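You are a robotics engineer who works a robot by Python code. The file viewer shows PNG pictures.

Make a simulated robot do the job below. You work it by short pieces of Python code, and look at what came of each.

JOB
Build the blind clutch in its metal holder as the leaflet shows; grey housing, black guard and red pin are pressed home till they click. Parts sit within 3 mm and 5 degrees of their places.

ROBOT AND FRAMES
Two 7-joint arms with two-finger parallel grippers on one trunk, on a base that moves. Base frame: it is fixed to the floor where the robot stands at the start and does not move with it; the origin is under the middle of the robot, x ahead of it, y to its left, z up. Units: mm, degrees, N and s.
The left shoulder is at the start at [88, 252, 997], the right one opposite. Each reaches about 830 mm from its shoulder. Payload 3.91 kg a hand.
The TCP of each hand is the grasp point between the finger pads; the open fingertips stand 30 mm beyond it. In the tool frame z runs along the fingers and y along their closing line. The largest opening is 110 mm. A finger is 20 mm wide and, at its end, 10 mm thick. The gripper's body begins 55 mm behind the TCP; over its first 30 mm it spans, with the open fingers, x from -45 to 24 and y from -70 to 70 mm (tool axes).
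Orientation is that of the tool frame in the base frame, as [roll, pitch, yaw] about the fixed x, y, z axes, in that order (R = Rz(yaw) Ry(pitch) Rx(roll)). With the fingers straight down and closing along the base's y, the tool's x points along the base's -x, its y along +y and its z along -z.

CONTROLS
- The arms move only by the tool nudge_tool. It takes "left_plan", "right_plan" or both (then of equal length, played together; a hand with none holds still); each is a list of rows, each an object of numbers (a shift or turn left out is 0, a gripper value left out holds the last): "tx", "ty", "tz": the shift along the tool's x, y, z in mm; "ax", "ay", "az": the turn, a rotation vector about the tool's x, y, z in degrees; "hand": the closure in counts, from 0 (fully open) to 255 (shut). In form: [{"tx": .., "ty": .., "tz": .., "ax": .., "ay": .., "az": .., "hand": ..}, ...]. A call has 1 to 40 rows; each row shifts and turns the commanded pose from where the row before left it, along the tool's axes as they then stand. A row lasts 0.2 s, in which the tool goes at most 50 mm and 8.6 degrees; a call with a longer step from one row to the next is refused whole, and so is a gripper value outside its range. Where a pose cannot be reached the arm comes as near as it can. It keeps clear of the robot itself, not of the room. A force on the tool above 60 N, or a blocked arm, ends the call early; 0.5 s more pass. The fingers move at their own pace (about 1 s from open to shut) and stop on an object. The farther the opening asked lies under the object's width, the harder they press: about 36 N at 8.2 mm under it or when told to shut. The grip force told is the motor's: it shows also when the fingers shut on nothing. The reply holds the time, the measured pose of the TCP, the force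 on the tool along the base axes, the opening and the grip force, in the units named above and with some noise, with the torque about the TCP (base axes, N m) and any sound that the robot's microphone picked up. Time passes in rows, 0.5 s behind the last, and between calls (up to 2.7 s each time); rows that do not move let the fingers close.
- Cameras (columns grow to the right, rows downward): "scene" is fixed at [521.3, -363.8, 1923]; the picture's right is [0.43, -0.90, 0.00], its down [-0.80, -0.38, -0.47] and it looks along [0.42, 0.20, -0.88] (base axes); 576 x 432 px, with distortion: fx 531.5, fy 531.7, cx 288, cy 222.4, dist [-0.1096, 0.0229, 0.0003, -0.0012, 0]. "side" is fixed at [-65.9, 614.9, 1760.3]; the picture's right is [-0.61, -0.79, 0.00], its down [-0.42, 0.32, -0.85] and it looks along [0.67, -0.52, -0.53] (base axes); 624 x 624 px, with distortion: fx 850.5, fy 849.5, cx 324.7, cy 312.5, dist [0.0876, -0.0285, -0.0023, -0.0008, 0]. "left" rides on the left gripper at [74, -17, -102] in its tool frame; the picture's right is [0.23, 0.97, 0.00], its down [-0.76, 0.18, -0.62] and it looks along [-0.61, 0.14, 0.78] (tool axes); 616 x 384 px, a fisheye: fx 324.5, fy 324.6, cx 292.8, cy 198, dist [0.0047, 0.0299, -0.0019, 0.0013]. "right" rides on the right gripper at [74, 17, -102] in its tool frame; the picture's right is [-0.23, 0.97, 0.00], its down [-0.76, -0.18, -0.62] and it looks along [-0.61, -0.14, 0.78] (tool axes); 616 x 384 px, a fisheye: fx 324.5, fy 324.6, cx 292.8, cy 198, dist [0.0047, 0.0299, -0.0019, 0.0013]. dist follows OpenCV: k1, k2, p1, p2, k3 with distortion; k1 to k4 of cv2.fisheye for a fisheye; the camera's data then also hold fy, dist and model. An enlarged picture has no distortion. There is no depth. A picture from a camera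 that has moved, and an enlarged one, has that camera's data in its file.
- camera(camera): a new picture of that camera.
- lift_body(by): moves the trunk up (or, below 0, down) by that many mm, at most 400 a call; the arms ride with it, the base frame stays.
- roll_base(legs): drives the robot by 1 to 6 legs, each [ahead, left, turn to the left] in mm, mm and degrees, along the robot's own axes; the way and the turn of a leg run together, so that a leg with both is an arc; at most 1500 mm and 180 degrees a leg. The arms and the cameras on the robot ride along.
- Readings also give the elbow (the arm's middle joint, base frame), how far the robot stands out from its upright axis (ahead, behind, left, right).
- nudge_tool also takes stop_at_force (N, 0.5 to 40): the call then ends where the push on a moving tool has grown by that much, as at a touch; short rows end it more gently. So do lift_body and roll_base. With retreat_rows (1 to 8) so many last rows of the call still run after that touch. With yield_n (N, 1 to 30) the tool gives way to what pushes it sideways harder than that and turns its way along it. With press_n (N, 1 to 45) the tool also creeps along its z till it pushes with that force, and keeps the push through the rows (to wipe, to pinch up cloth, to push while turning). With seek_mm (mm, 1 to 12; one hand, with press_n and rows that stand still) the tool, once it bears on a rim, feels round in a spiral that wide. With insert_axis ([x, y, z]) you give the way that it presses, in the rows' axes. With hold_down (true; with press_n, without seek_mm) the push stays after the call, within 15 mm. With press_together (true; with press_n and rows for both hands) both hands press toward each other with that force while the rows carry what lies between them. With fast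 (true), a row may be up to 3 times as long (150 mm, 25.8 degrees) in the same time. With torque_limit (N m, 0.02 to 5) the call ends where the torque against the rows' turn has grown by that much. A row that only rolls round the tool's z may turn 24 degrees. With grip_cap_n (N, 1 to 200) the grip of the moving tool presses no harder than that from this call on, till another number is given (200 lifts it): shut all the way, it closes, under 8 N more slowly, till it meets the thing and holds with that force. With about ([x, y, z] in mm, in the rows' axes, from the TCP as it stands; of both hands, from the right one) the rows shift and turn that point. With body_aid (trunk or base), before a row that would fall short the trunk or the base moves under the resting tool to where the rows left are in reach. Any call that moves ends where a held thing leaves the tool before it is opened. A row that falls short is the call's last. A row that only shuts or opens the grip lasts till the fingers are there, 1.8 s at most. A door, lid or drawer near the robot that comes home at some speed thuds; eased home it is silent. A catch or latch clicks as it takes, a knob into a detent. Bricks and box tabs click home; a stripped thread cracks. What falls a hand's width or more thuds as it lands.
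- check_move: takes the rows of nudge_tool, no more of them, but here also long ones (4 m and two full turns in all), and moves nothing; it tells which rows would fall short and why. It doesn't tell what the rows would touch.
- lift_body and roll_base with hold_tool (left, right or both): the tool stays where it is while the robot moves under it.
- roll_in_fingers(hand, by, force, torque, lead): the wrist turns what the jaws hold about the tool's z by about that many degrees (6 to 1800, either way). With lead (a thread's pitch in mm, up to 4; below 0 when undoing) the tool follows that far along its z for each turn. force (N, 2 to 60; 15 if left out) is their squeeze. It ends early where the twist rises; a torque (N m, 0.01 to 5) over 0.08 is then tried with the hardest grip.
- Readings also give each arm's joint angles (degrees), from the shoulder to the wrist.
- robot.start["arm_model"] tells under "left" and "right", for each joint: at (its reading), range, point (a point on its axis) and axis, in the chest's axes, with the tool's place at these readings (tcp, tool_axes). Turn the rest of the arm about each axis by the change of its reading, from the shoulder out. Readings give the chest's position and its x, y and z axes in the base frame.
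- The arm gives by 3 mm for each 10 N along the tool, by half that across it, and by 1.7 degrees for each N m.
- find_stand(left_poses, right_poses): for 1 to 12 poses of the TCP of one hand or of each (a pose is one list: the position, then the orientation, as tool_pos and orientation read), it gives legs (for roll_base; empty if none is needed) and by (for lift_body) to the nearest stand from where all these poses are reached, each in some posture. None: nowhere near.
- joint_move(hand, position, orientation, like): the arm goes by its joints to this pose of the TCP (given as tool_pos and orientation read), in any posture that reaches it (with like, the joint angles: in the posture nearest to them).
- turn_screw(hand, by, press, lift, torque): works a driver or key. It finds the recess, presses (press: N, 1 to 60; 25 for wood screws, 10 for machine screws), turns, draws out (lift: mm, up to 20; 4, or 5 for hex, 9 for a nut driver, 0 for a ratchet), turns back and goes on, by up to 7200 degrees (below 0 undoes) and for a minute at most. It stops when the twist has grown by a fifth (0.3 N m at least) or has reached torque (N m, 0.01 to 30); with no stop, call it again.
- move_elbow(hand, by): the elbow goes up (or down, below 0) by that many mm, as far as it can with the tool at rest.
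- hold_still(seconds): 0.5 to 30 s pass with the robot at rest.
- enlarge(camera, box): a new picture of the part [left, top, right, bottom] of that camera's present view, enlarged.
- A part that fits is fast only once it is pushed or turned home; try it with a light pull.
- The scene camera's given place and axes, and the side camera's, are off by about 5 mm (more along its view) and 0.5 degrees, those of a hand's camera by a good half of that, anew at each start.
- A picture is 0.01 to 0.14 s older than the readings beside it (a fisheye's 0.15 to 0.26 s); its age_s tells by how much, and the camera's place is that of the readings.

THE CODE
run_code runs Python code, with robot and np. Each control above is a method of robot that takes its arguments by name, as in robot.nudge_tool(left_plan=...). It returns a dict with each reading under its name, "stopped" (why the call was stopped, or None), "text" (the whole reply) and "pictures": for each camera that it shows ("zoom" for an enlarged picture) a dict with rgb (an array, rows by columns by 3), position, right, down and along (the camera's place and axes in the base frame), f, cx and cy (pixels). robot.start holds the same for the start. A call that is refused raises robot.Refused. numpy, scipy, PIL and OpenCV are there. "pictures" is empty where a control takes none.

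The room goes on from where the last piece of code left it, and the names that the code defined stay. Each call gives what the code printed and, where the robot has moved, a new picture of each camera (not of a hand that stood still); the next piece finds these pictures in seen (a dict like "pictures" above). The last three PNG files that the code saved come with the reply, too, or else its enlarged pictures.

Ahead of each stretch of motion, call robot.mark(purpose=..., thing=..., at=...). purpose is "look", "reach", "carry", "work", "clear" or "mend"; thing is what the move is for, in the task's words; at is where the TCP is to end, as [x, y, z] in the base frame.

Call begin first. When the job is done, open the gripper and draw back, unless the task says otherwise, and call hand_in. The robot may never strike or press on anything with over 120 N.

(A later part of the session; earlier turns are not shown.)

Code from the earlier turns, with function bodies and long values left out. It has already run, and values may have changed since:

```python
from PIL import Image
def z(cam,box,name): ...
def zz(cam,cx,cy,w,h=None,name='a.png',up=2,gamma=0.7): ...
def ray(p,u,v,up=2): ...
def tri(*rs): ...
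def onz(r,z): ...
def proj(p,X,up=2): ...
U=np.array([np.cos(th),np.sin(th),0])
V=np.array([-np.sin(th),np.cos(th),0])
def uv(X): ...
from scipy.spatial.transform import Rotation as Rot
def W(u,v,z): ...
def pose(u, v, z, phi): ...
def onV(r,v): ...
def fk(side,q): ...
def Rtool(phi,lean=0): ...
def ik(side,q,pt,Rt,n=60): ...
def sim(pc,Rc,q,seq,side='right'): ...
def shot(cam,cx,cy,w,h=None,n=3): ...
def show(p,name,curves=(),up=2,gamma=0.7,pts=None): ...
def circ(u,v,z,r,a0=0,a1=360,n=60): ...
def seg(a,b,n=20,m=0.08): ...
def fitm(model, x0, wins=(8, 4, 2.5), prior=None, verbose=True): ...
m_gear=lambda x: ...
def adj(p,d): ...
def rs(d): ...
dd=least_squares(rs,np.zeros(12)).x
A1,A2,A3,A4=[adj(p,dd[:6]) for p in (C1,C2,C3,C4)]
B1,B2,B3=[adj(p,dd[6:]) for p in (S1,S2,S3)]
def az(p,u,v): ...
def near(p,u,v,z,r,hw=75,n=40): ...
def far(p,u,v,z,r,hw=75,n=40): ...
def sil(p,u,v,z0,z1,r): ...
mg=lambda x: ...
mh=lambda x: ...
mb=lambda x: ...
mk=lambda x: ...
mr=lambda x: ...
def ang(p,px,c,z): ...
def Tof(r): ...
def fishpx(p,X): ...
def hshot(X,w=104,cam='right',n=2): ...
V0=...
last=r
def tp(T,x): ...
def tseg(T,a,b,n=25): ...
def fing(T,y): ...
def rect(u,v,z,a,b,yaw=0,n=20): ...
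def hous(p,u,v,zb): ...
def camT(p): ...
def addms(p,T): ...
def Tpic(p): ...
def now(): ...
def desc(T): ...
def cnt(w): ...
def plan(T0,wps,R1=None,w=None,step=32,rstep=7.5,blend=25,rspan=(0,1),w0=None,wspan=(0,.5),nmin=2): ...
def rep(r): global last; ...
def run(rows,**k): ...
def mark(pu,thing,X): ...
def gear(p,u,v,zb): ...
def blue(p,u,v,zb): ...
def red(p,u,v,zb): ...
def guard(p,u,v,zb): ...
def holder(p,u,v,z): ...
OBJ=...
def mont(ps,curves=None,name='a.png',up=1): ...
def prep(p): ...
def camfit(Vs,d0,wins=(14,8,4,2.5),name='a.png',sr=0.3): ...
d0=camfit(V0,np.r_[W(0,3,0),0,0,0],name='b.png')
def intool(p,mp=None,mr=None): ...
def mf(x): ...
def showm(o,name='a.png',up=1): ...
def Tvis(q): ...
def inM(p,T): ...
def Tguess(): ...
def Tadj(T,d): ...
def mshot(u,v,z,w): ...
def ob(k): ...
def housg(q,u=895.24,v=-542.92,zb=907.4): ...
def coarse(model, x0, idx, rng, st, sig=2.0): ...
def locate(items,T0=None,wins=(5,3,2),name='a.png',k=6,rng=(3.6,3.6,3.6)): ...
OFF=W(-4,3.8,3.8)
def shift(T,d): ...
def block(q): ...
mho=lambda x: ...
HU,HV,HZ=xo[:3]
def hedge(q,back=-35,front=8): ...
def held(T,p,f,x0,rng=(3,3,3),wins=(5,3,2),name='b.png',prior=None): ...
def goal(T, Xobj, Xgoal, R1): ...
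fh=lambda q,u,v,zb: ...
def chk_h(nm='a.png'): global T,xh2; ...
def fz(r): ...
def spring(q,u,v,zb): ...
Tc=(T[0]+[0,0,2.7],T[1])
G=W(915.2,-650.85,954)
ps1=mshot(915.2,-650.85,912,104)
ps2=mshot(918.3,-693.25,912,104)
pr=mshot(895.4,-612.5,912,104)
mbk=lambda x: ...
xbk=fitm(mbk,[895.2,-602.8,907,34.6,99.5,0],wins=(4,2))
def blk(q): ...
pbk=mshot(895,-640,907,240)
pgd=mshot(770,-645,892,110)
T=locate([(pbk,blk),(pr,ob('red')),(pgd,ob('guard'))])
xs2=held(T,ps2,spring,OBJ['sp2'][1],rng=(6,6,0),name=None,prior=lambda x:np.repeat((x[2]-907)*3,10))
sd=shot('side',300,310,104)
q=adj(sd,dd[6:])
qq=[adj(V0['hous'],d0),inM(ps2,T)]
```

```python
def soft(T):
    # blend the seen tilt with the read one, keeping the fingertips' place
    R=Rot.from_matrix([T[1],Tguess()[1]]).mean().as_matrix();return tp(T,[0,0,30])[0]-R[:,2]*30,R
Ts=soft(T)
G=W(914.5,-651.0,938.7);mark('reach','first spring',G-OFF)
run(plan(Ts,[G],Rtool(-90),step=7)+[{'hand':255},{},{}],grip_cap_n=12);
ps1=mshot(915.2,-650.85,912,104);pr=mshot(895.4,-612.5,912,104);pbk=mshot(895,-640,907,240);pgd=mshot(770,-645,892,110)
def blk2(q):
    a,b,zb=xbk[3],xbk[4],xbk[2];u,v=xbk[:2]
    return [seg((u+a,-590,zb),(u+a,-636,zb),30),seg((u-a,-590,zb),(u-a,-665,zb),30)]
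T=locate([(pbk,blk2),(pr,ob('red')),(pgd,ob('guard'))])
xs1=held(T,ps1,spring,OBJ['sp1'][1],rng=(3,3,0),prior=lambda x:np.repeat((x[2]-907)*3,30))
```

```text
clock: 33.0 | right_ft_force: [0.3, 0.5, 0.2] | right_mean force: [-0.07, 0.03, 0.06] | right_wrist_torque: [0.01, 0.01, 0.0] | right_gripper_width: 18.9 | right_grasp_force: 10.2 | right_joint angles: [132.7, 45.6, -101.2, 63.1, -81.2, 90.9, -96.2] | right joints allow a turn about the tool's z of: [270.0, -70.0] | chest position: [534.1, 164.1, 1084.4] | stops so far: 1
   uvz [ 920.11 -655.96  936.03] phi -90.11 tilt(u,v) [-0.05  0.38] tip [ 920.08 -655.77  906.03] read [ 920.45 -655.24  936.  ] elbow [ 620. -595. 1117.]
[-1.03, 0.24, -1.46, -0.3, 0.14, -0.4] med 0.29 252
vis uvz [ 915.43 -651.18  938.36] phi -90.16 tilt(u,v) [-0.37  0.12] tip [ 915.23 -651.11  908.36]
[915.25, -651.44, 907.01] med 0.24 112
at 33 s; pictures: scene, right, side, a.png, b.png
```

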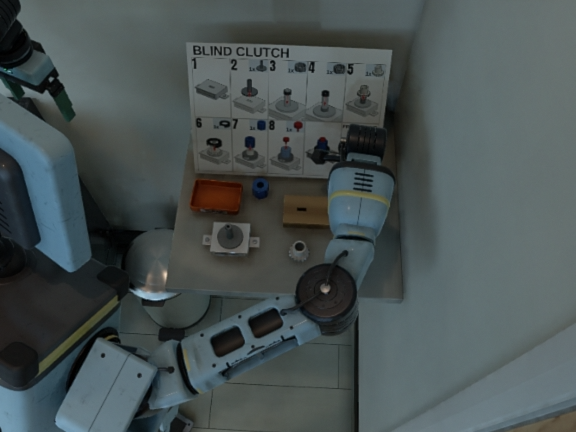

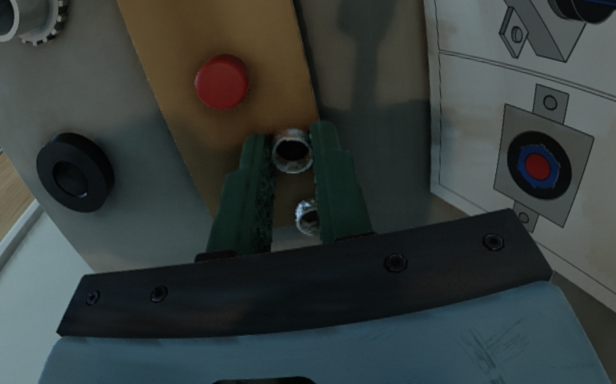

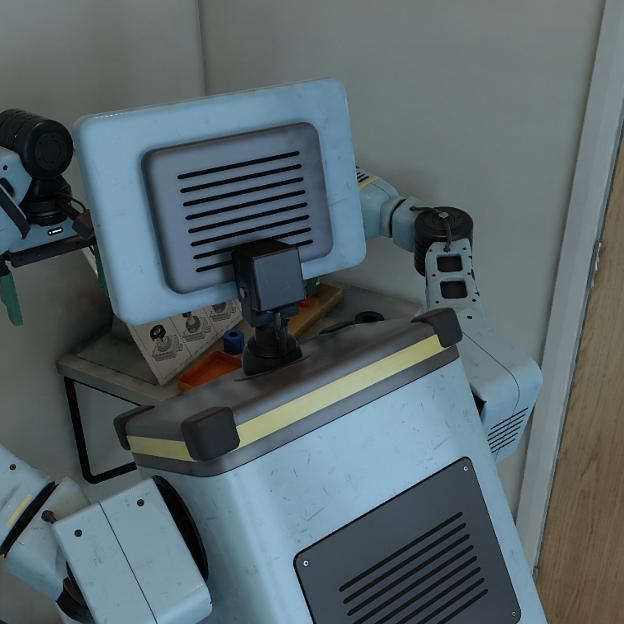

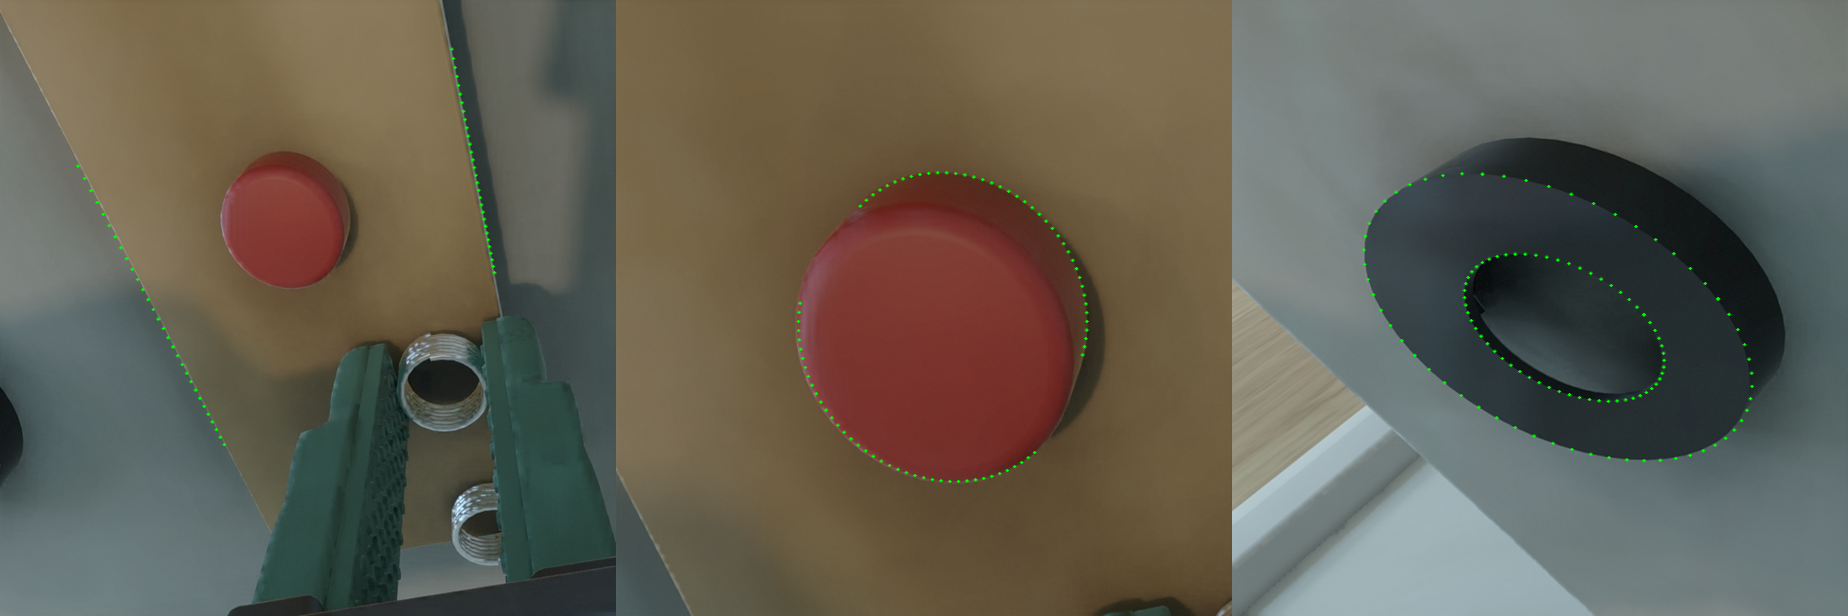

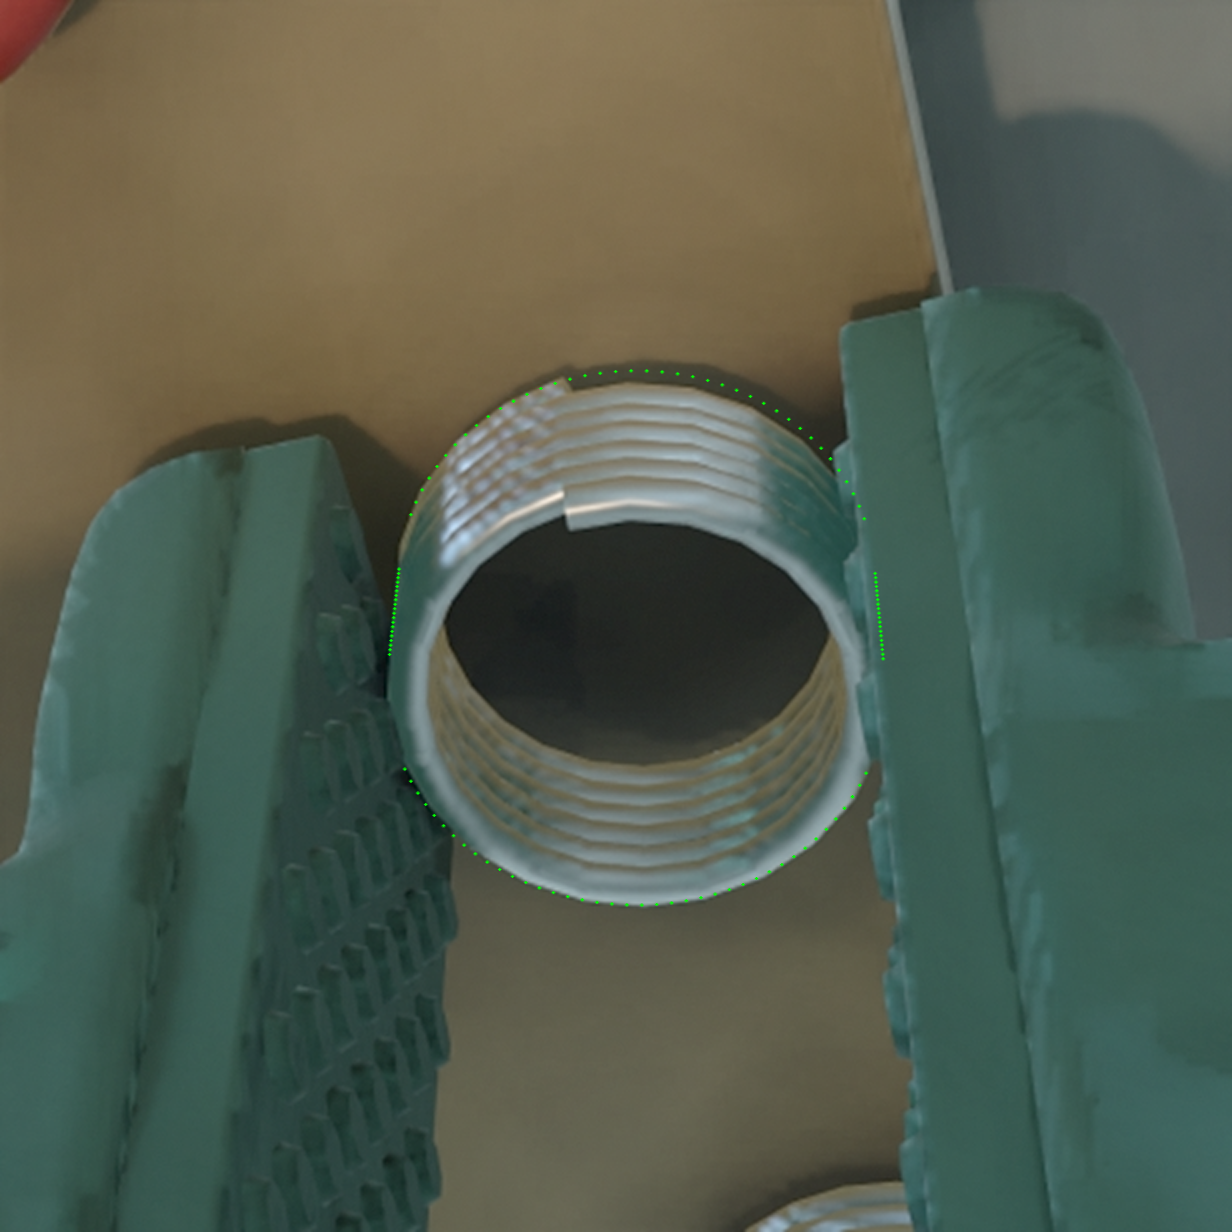

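```python
sc=adj(shot('scene',235,235,96,72),dd[:6])
xp=fitm(lambda x:[(sc,c) for c in hous(sc,x[0],x[1],HZ)],[HU,HV],wins=(4,2))
held_t=T[1].T@(W(915.25,-651.25,907.0)-T[0]);print(held_t)
R1=Rtool(-90);G=W(HU+0.5,HV,HZ+52+9)-R1@held_t
mark('carry','first spring',G-OFF)
Ts=soft(T)
run(plan(Ts,[Ts[0]+[0,0,45],G+W(8,-22,26),G+[0,0,14],G],R1,step=28,blend=22)+[{},{}]);
def hedge2(q,back=-35,front=8):
    a,b=34.6,39.5
    return [seg((HU-a,HV+b,HZ-.1),(HU+a,HV+b,HZ-.1),30),seg((HU+a,HV+b,HZ),(HU+a,HV+back,HZ),30),seg((HU-a,HV+b,HZ),(HU-a,HV+front,HZ),30)]
PU,PV=xp
def disc(q): return [near(q,PU,PV,HZ+5,27.9,110),near(q,PU,PV,HZ,27.9,60)]+sil(q,PU,PV,HZ+6,HZ+42,7.35)
ph=mshot(HU,HV+10,HZ+10,170);pbl=mshot(946.8,-448.3,910,104);pp=hshot(tp(now(),[0,0,33]),104)
T=locate([(ph,lambda q:hedge2(q,-10,-10)+disc(q)),(pbl,ob('blue'))])
Xs=uv(tp(T,held_t)[0]);print('spring',Xs,'post',PU,PV)
q=inM(pp,T);show(q,'b.png',spring(q,*Xs)+[circ(PU,PV,HZ+50.8,3.02),circ(PU,PV,HZ+50.8,7.35)]);
```

```text
[820.37, -393.54] med 0.29 173
[-0.14  0.02 31.36]
clock: 36.7 | right_ft_force: [0.8, -0.3, 0.5] | right_mean force: [-0.04, 0.11, -0.28] | right_wrist_torque: [0.0, 0.0, -0.01] | right_gripper_width: 18.9 | right_grasp_force: 8.9 | right_joint angles: [145.1, 49.1, -97.4, 118.0, -71.8, 91.7, -44.9] | right joints allow a turn about the tool's z of: [220.0, -130.0] | chest position: [535.6, 164.5, 1082.8] | stops so far: 1
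   uvz [ 824.7  -399.83  995.55] phi -90.07 tilt(u,v) [0.58 0.22] tip [ 825.01 -399.72  965.55] read [ 825.33 -398.68  996.  ] elbow [ 586. -594. 1162.]
[0.82, 0.26, -1.4, -0.08, 0.22, -0.41] med 0.27 332
vis uvz [ 821.88 -395.54  998.17] phi -90.14 tilt(u,v) [0.26 0.22] tip [ 822.01 -395.42  968.17]
spring [ 822.04 -395.56  966.82] post 820.3699584165785 -393.53668499236466
at 37 s; pictures: scene, right, side, a.png, b.png
```

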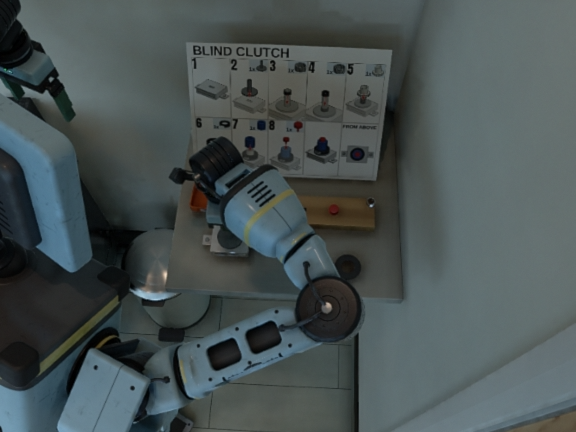

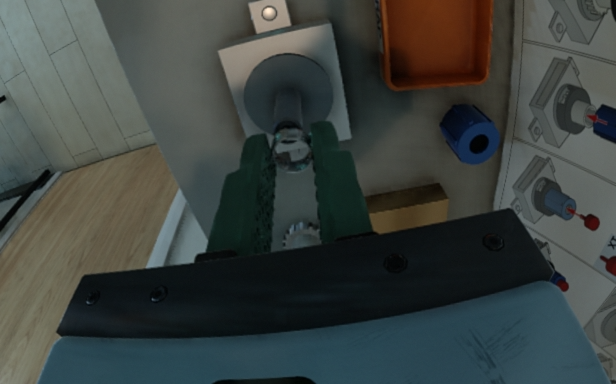

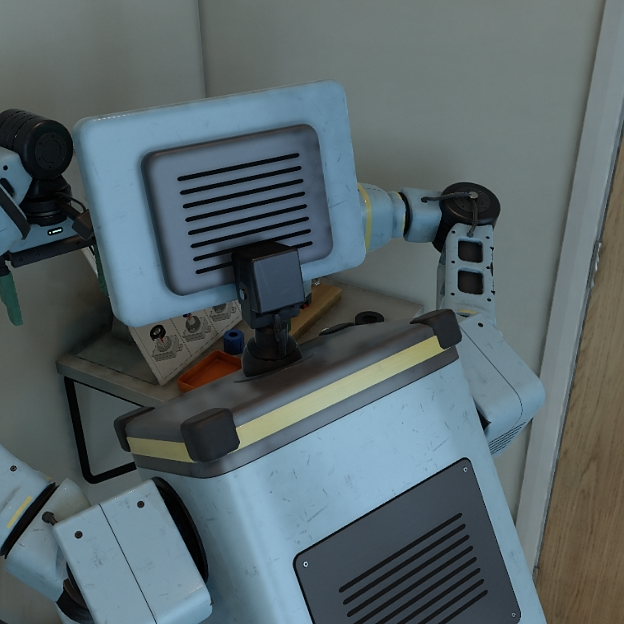

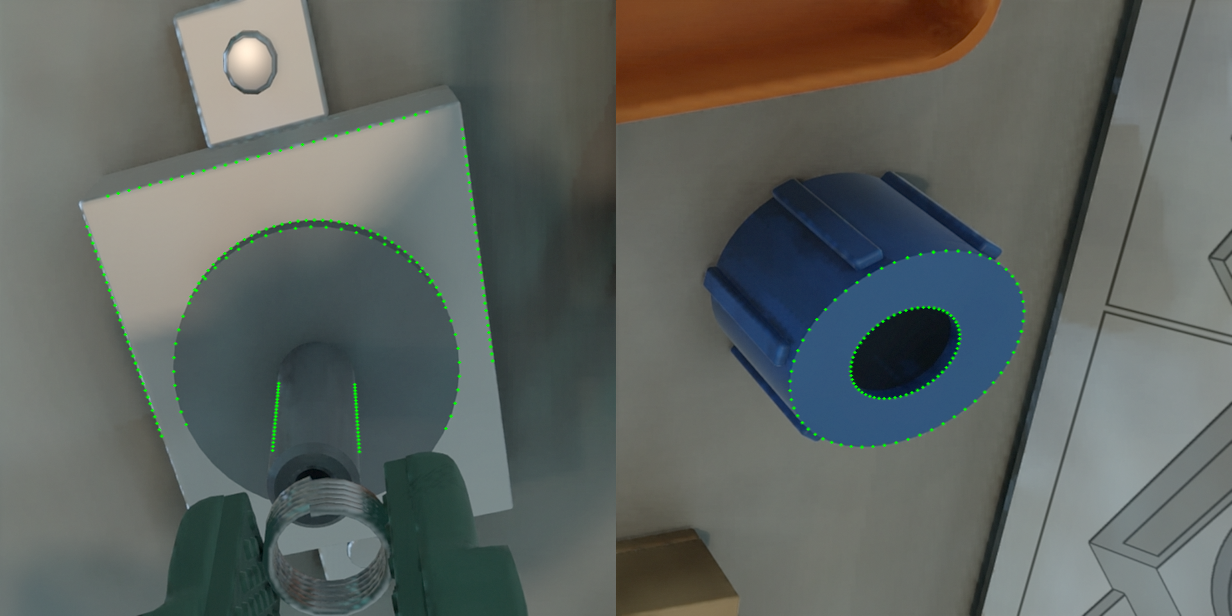

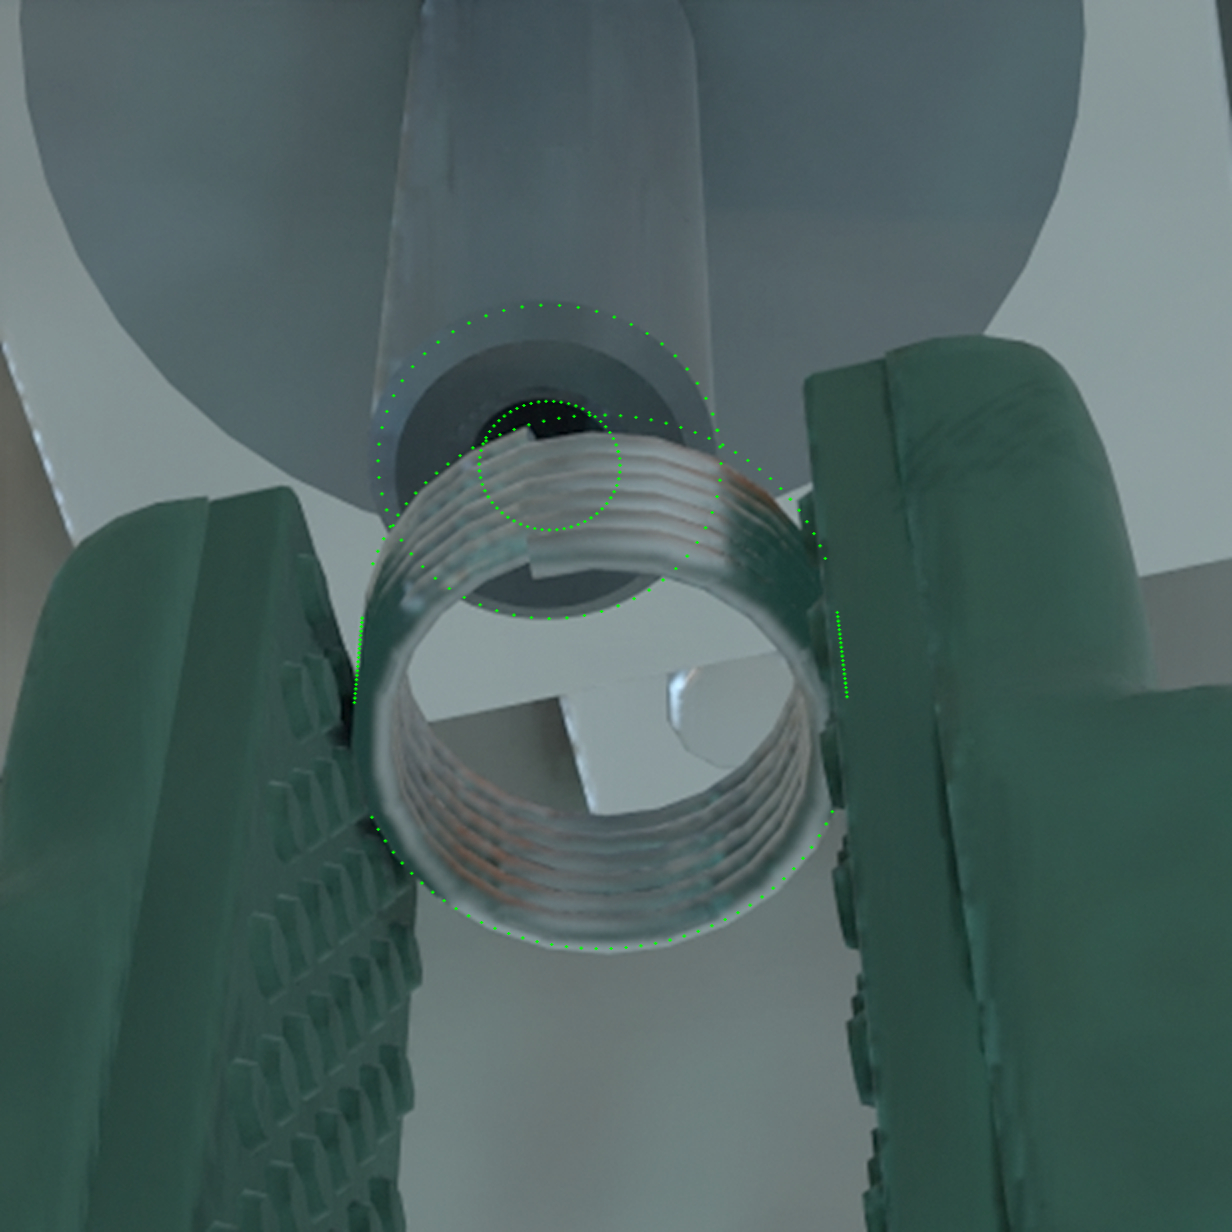

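```python
def chk_s(nm='b.png',model=spring,dsc=None):
    global T,Xs
    ph=mshot(HU,HV+10,HZ+10,180);pbl=mshot(946.8,-448.3,910,104);pp=hshot(tp(now(),[0,0,33]),104)
    T=locate([(ph,lambda q:hedge2(q,-10,-10)+(dsc or disc)(q)),(pbl,ob('blue'))],name=None)
    Xs=uv(tp(T,held_t)[0]);print('held',Xs,'off',Xs-[PU,PV,HZ])
    q=inM(pp,T);show(q,nm,model(q,*Xs)+[circ(PU,PV,HZ+50.8,3.02),circ(PU,PV,HZ+50.8,7.35)],up=1)
PU=820.3
d=W(PU-Xs[0]-0.2,PV-Xs[1]-0.2,0)
mark('carry','first spring',W(PU,PV,HZ+5+31.4)-OFF)
run([shift(T,d/2+[0,0,-2.5]),shift(T,d/2+[0,0,-2.5]),shift(T,np.array([0,0,-2.5])),{},{}]);chk_s()
```

```text
clock: 37.8 | right_ft_force: [1.2, 0.4, 0.5] | right_mean force: [0.35, 0.11, -0.2] | right_wrist_torque: [0.06, 0.04, -0.01] | right_gripper_width: 18.9 | right_grasp_force: 10.5 | right_joint angles: [144.4, 49.2, -97.6, 118.9, -72.5, 91.0, -44.2] | right joints allow a turn about the tool's z of: [220.0, -130.0] | chest position: [535.6, 164.5, 1082.8] | stops so far: 1
   uvz [ 823.27 -398.05  988.55] phi -90.13 tilt(u,v) [0.56 0.22] tip [ 823.56 -397.94  958.55] read [ 822.38 -397.2   988.2 ] elbow [ 590. -599. 1160.]
[0.23, 1.12, -0.79, 0.04, -0.32, -0.34] med 0.28 329
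vis uvz [ 819.47 -392.89  991.38] phi -90.11 tilt(u,v) [0.79 0.12] tip [ 819.89 -392.82  961.39]
held [ 819.93 -392.96  960.03] off [-0.37  0.58 54.88]
at 38 s; pictures: scene, right, side, b.png
```

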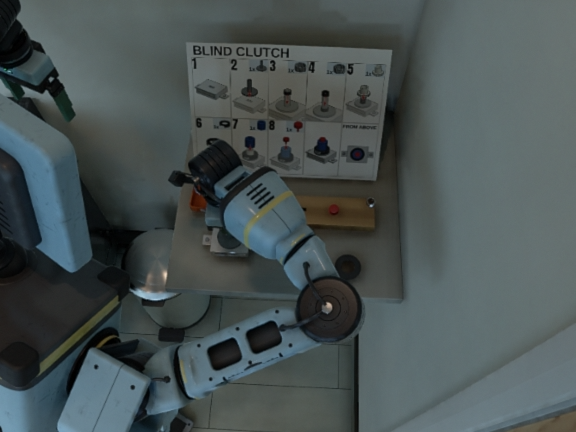

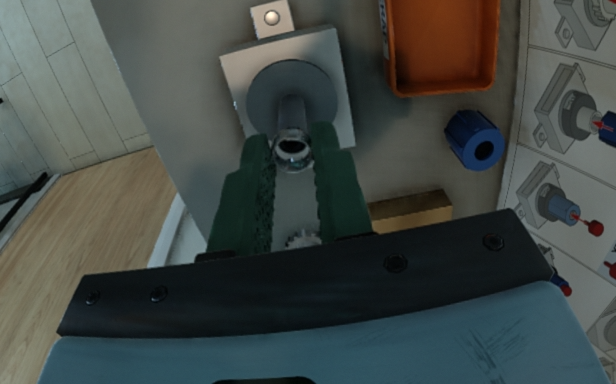

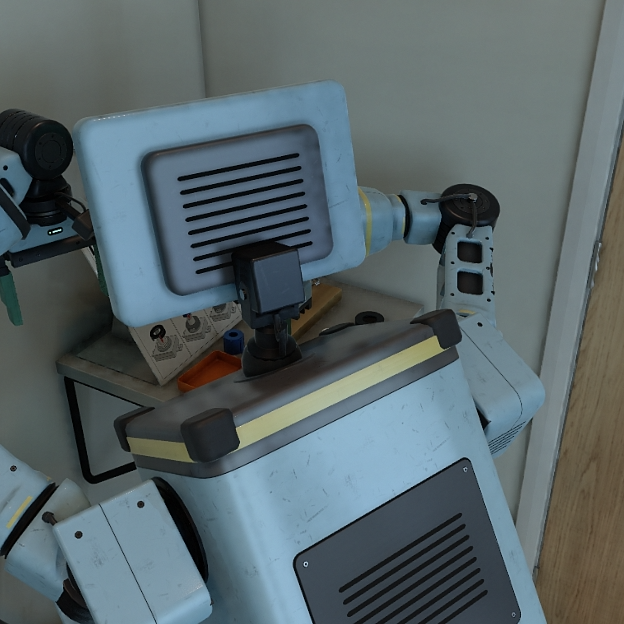

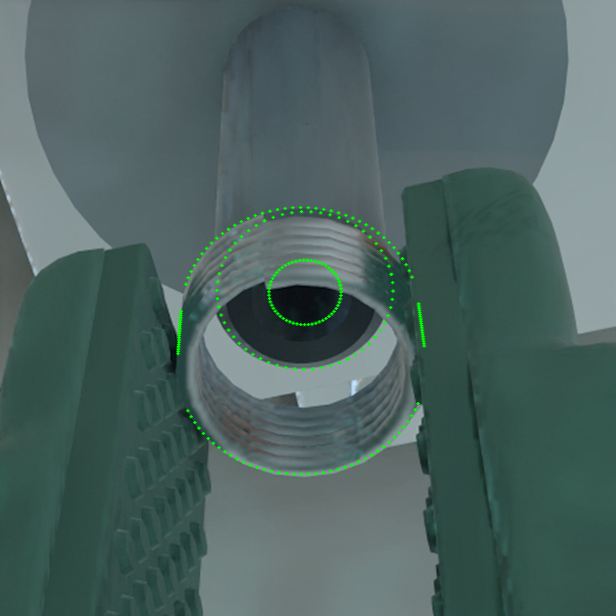

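```python
def half(T):
    R0=Rtool((np.degrees(np.arctan2(T[1][:,0]@V,T[1][:,0]@U)))%360-180)
    return T[0],Rot.from_matrix([soft(T)[1],R0]).mean().as_matrix()
Th=half(T)
rows=[shift(Th,W(0.2,-0.2,-3))]+[shift(Th,W(0,0,-3))]*2+[shift(Th,W(0,0,-4.8))]*8+[shift(Th,W(0,0,-2.2))]
run(rows,stop_at_force=4);
def disc0(q): return [near(q,PU,PV,HZ+5,27.9,85),near(q,PU,PV,HZ,27.9,60)]
chk_s(dsc=disc0)
```

```text
clock: 40.4 | right_ft_force: [-0.4, -1.0, 0.4] | right_wrist_torque: [-0.02, 0.03, -0.02] | right_gripper_width: 18.9 | right_grasp_force: 9.7 | right_joint angles: [141.7, 49.6, -100.7, 120.7, -76.7, 87.1, -43.5] | right joints allow a turn about the tool's z of: [220.0, -130.0] | chest position: [535.2, 164.4, 1080.7] | stops so far: 1 | stopped in row 11 (right hand): the force on the tool changed by as much as was asked; the commanded pose now lies on the row's line, as far along as the tool got
   uvz [ 821.7  -396.73  951.67] phi -90.18 tilt(u,v) [0.46 0.15] tip [ 821.94 -396.65  921.67] read [ 824.44 -397.21  950.4 ] elbow [ 587. -602. 1148.]
[1.05, 0.76, 0.28, 0.02, -0.15, -0.35] med 0.26 295
vis uvz [ 820.33 -392.88  955.11] phi -90.13 tilt(u,v) [0.58 0.14] tip [ 820.63 -392.81  925.12]
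held [ 820.67 -392.94  923.76] off [ 0.37  0.59 18.61]
at 40 s; pictures: scene, right, side, b.png
```

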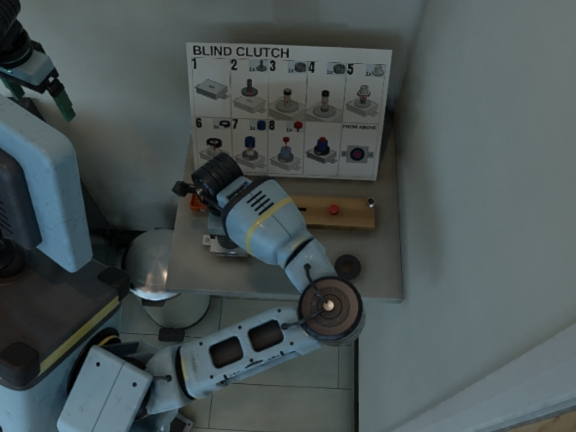

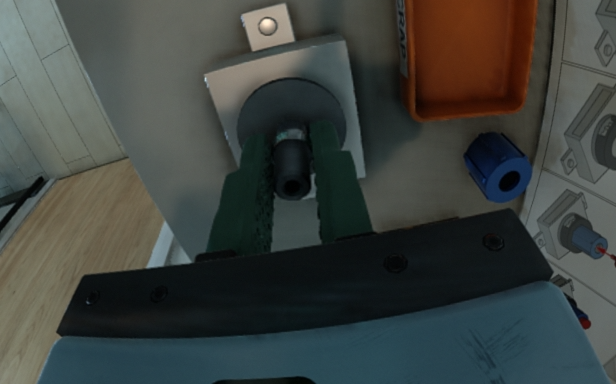

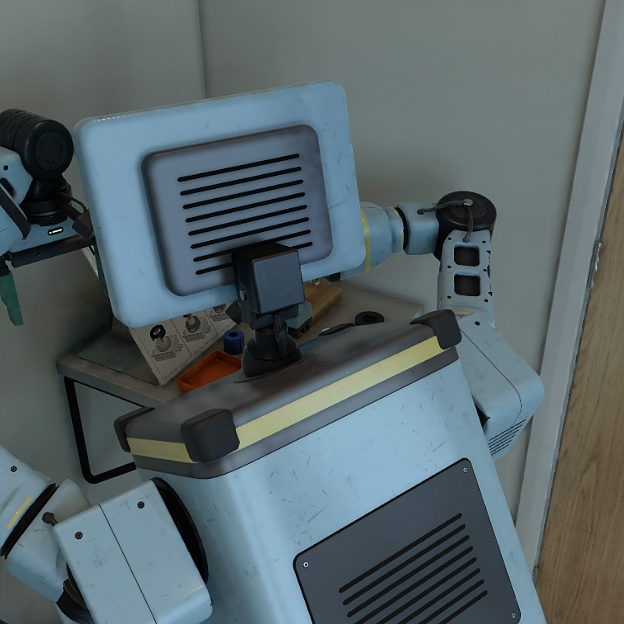

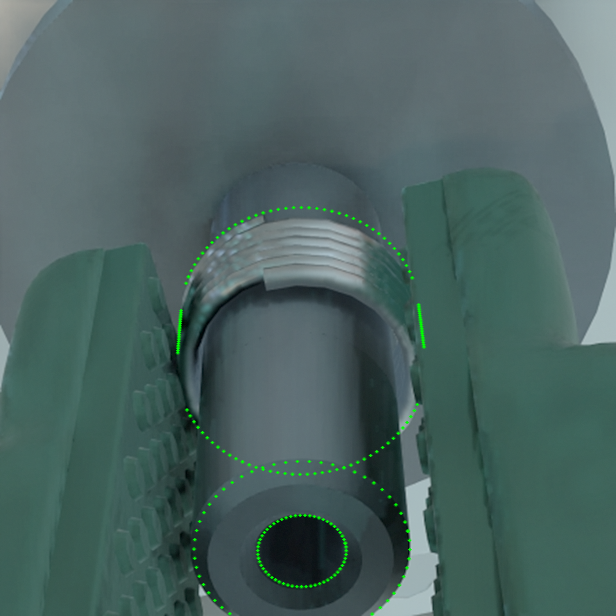

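```python
Th=soft(T)
rows=[shift(Th,W(-0.4,-0.8,-2))]+[shift(Th,W(0,0,-3.8))]*3
run(rows,stop_at_force=6);chk_s(dsc=disc0)
```

```text
clock: 41.6 | right_ft_force: [0.1, -0.8, -0.4] | right_wrist_torque: [-0.01, -0.01, -0.02] | right_gripper_width: 18.9 | right_grasp_force: 10.0 | right_joint angles: [140.2, 49.7, -101.3, 121.1, -78.5, 86.0, -43.2] | right joints allow a turn about the tool's z of: [220.0, -130.0] | chest position: [535.3, 164.4, 1080.7] | stops so far: 1
   uvz [ 823.13 -397.62  938.93] phi -90.12 tilt(u,v) [0.61 0.23] tip [ 823.45 -397.5   908.93] read [ 823.88 -396.97  936.6 ] elbow [ 589. -602. 1142.]
[1.61, -1.02, 1.24, -0.05, -0.05, 0.1] med 0.25 227
vis uvz [ 820.59 -395.07  942.81] phi -89.65 tilt(u,v) [0.53 0.15] tip [ 820.87 -394.99  912.81]
held [ 820.91 -395.12  911.45] off [ 0.61 -1.58  6.3 ]
at 42 s; pictures: scene, right, side, b.png
```

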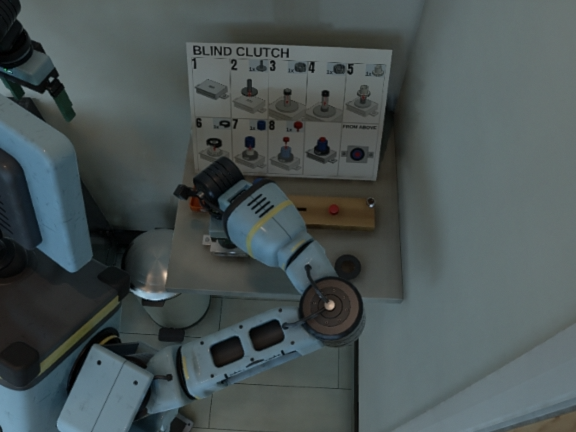

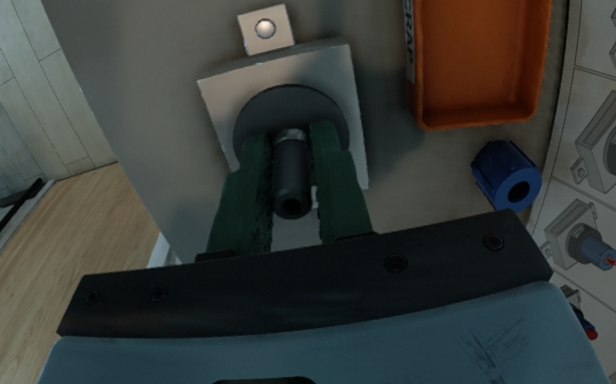

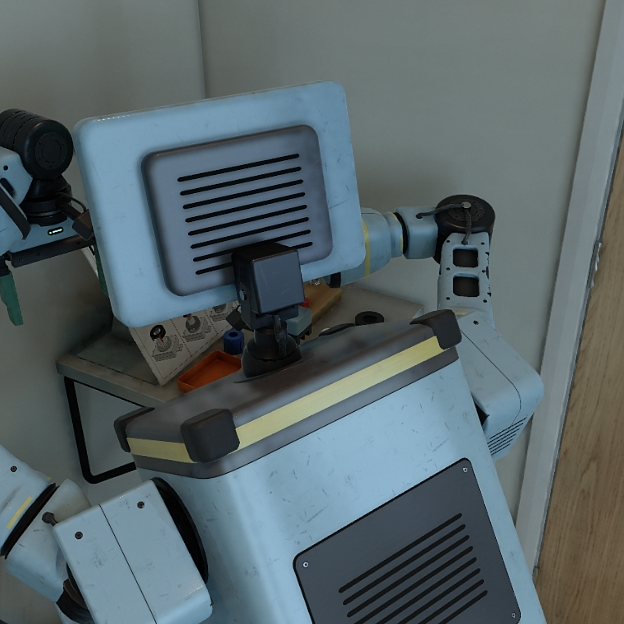

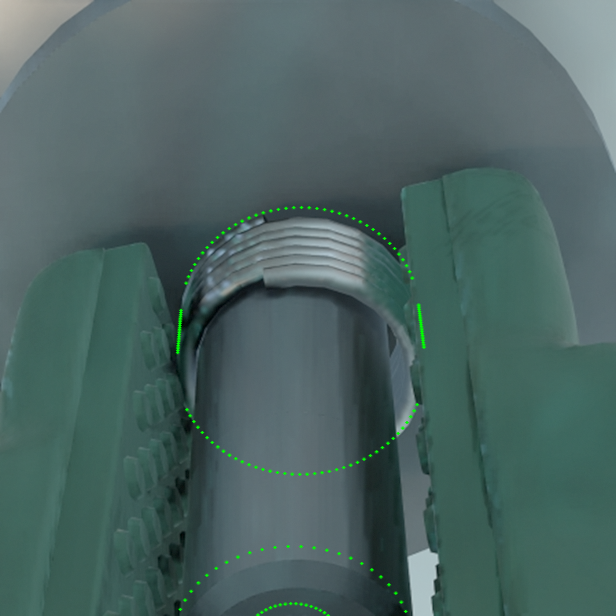

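```python
import glob,os
fl=sorted(glob.glob('*scene*.png'));print(fl[-8:])
TL=(np.array(last['left_tool_pos']),Rot.from_euler('xyz',last['left_orientation'],degrees=True).as_matrix())
def box(T,x): return [tseg(T,(x,-70,z_),(x,70,z_)) for z_ in(-55,-85,-115)]+[tseg(T,(x,0,-55),(x,0,-220))]
a=adj(shot('scene',55,60,110,110,n=1),dd[:6]);b=adj(shot('side',80,270,160,240,n=1),dd[6:])
TLm=(TL[0]+OFF,TL[1])
show(a,'a.png',box(TLm,-45));show(b,'b.png',box(TLm,-45))
im=Image.open(fl[-5]).crop((280,90,440,250)).resize((960,960),Image.BICUBIC);im.point(lambda v:int(255*(v/255)**.6)).save('c.png')
```

```text
[]
Traceback (most recent call last):
  File "code41", line 8, in <module>
    im=Image.open(fl[-5]).crop((280,90,440,250)).resize((960,960),Image.BICUBIC);im.point(lambda v:int(255*(v/255)**.6)).save('c.png')
                  ~~^^^^
IndexError: list index out of range
at 42 s; pictures: a.png, b.png
```

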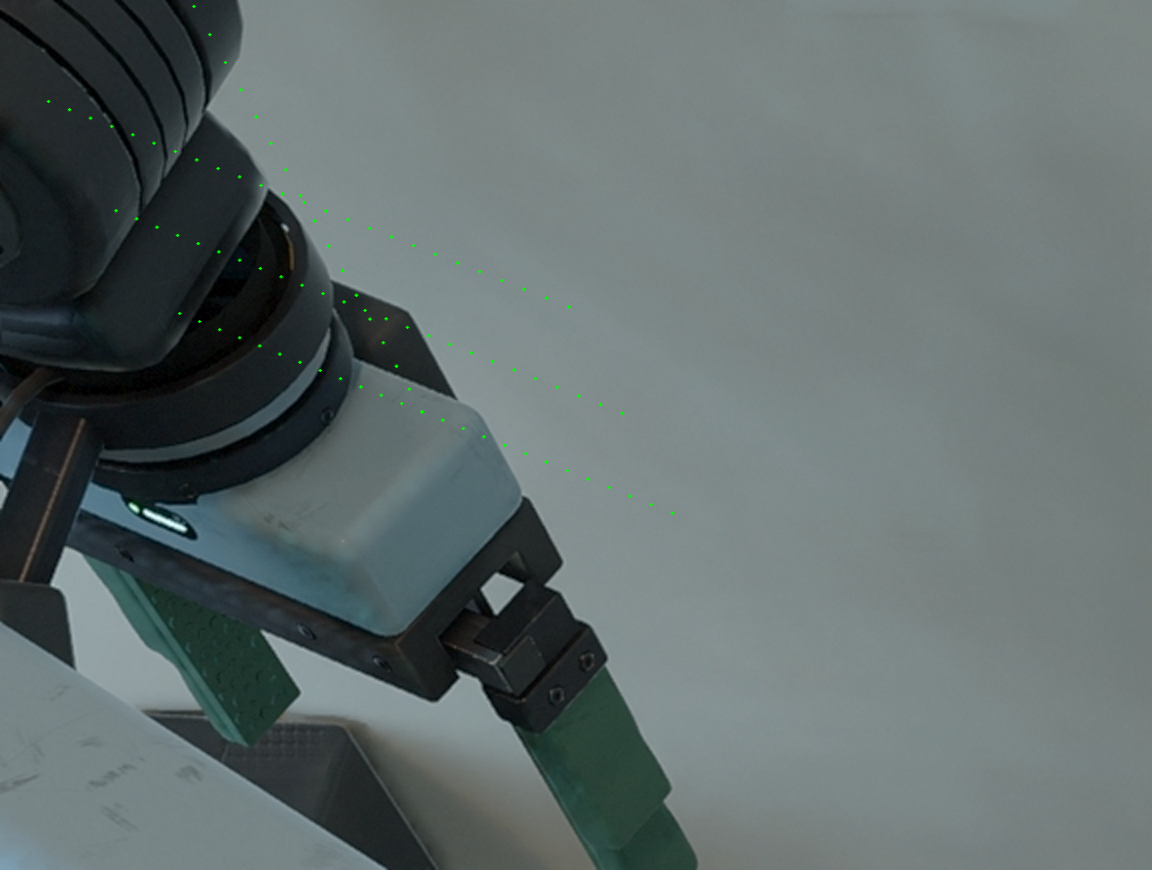

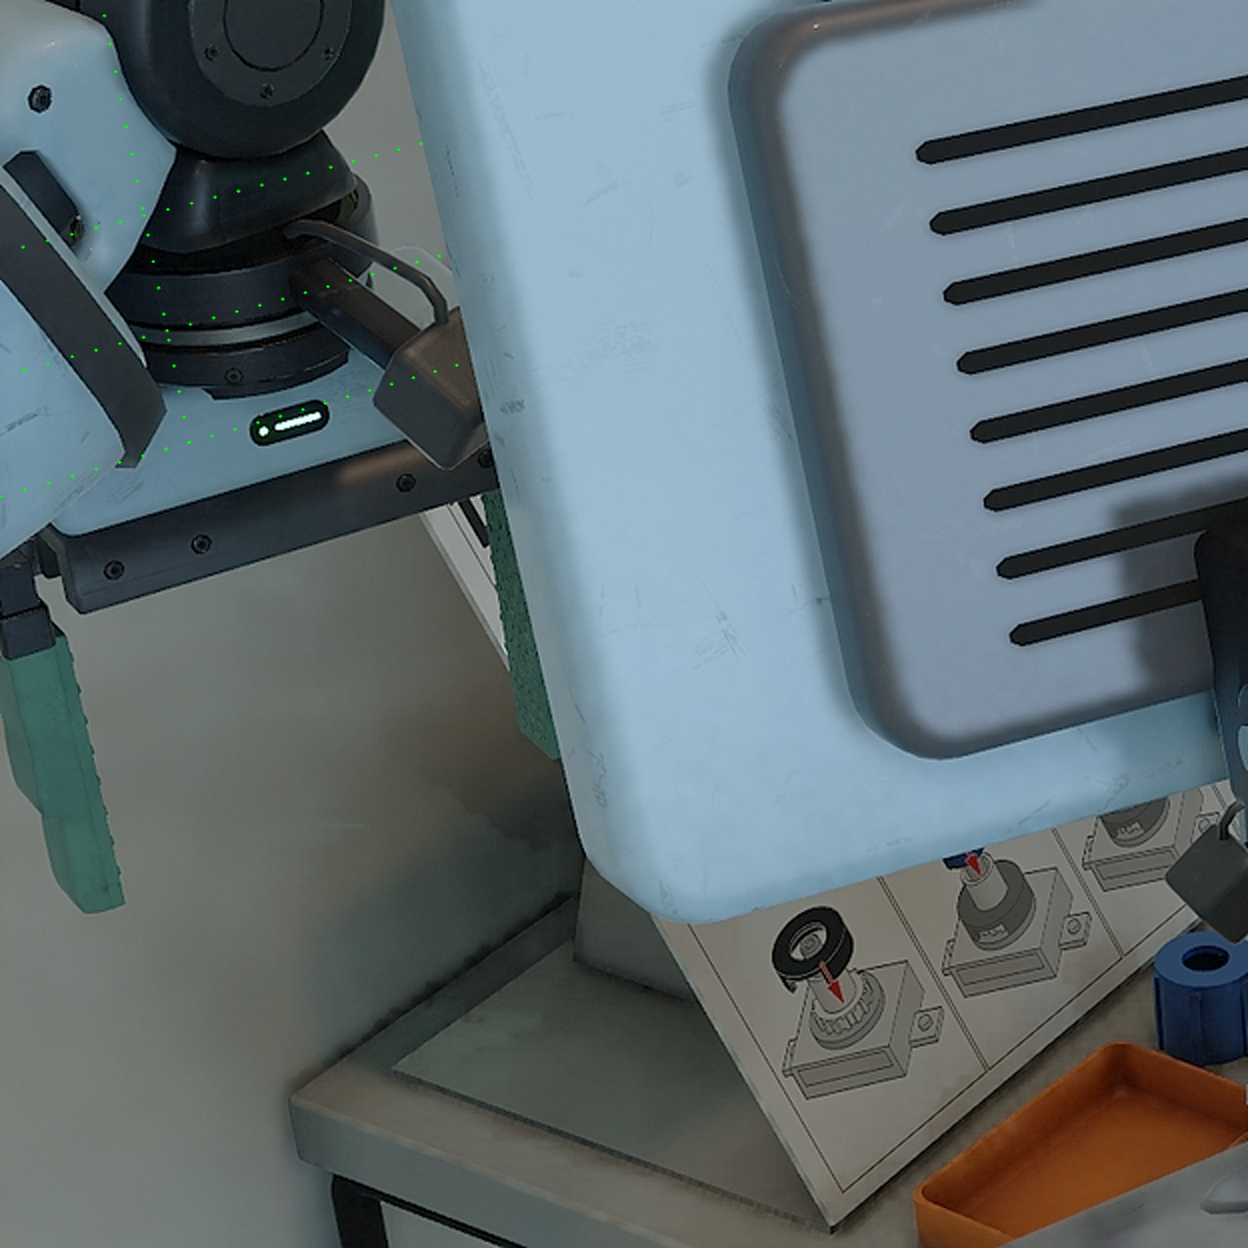

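```python
Tc=(W(820.3,-393.9,941.7),half(T)[1])
mark('clear','first spring',Tc[0]+[0,0,60]-OFF)
run([{'hand':cnt(34)}])
G=W(918.3,-693.0,953)
mark('reach','second spring',G-OFF)
rows=plan(Tc,[Tc[0]+[0,0,66],G+W(0,6,38),G+[0,0,14],G],Rtool(-90),blend=24)+[{},{}]
print(robot.check_move(right_plan=rows)['text'])
run(rows);
ps2=mshot(918.3,-693.25,912,104);pr=mshot(895.4,-612.5,912,104);pbk=mshot(895,-670,907,220);pgd=mshot(770,-645,892,110)
def blk3(q,v1=-690):
    a,b,zb=xbk[3],xbk[4],xbk[2];u,v=xbk[:2]
    return [seg((u+a,-620,zb),(u+a,v1,zb),30),seg((u-a,-620,zb),(u-a,v-b,zb),30),seg((u-a,v-b,zb),(u-14,v-b,zb),15)]
T=locate([(pbk,blk3),(pr,ob('red')),(pgd,ob('guard'))])
xs2=held(T,ps2,spring,OBJ['sp2'][1],rng=(3,3,0),prior=lambda x:np.repeat((x[2]-907)*3,30),name=None)
```

```text
clock: 42.2 | right_ft_force: [0.0, -0.2, 0.3] | right_mean force: [0.19, -0.24, 0.01] | right_wrist_torque: [0.01, -0.04, -0.02] | right_gripper_width: 33.8 | right_grasp_force: 0.1 | right_joint angles: [140.2, 49.7, -101.3, 121.1, -78.5, 86.0, -43.2] | right joints allow a turn about the tool's z of: [220.0, -130.0] | chest position: [535.3, 164.4, 1080.7] | stops so far: 1
   uvz [ 823.09 -397.49  938.93] phi -90.12 tilt(u,v) [0.62 0.23] tip [ 823.41 -397.37  908.93] read [ 823.88 -396.97  936.6 ] elbow [ 589. -602. 1142.]
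every row is in reach
clock: 46.1 | right_ft_force: [-0.9, 1.2, 0.5] | right_mean force: [0.21, -0.17, -0.44] | right_wrist_torque: [0.04, -0.01, 0.04] | right_gripper_width: 33.8 | right_grasp_force: 0.1 | right_joint angles: [133.6, 43.0, -101.1, 51.7, -81.3, 92.8, -105.0] | right joints allow a turn about the tool's z of: [280.0, -60.0] | chest position: [536.1, 164.7, 1081.2] | stops so far: 1
   uvz [ 921.01 -694.79  950.35] phi -90.05 tilt(u,v) [ 0.38 -0.05] tip [ 921.21 -694.81  920.36] read [ 921.77 -695.88  949.4 ] elbow [ 632. -590. 1117.]
[-1.66, 1.02, -1.58, -0.67, 0.08, -0.29] med 0.37 217
vis uvz [ 916.26 -689.94  952.1 ] phi -90.06 tilt(u,v) [ 0.01 -0.61] tip [ 916.26 -690.26  922.1 ]
[917.61, -692.98, 906.99] med 0.23 132
at 46 s; pictures: scene, right, side, a.png
```

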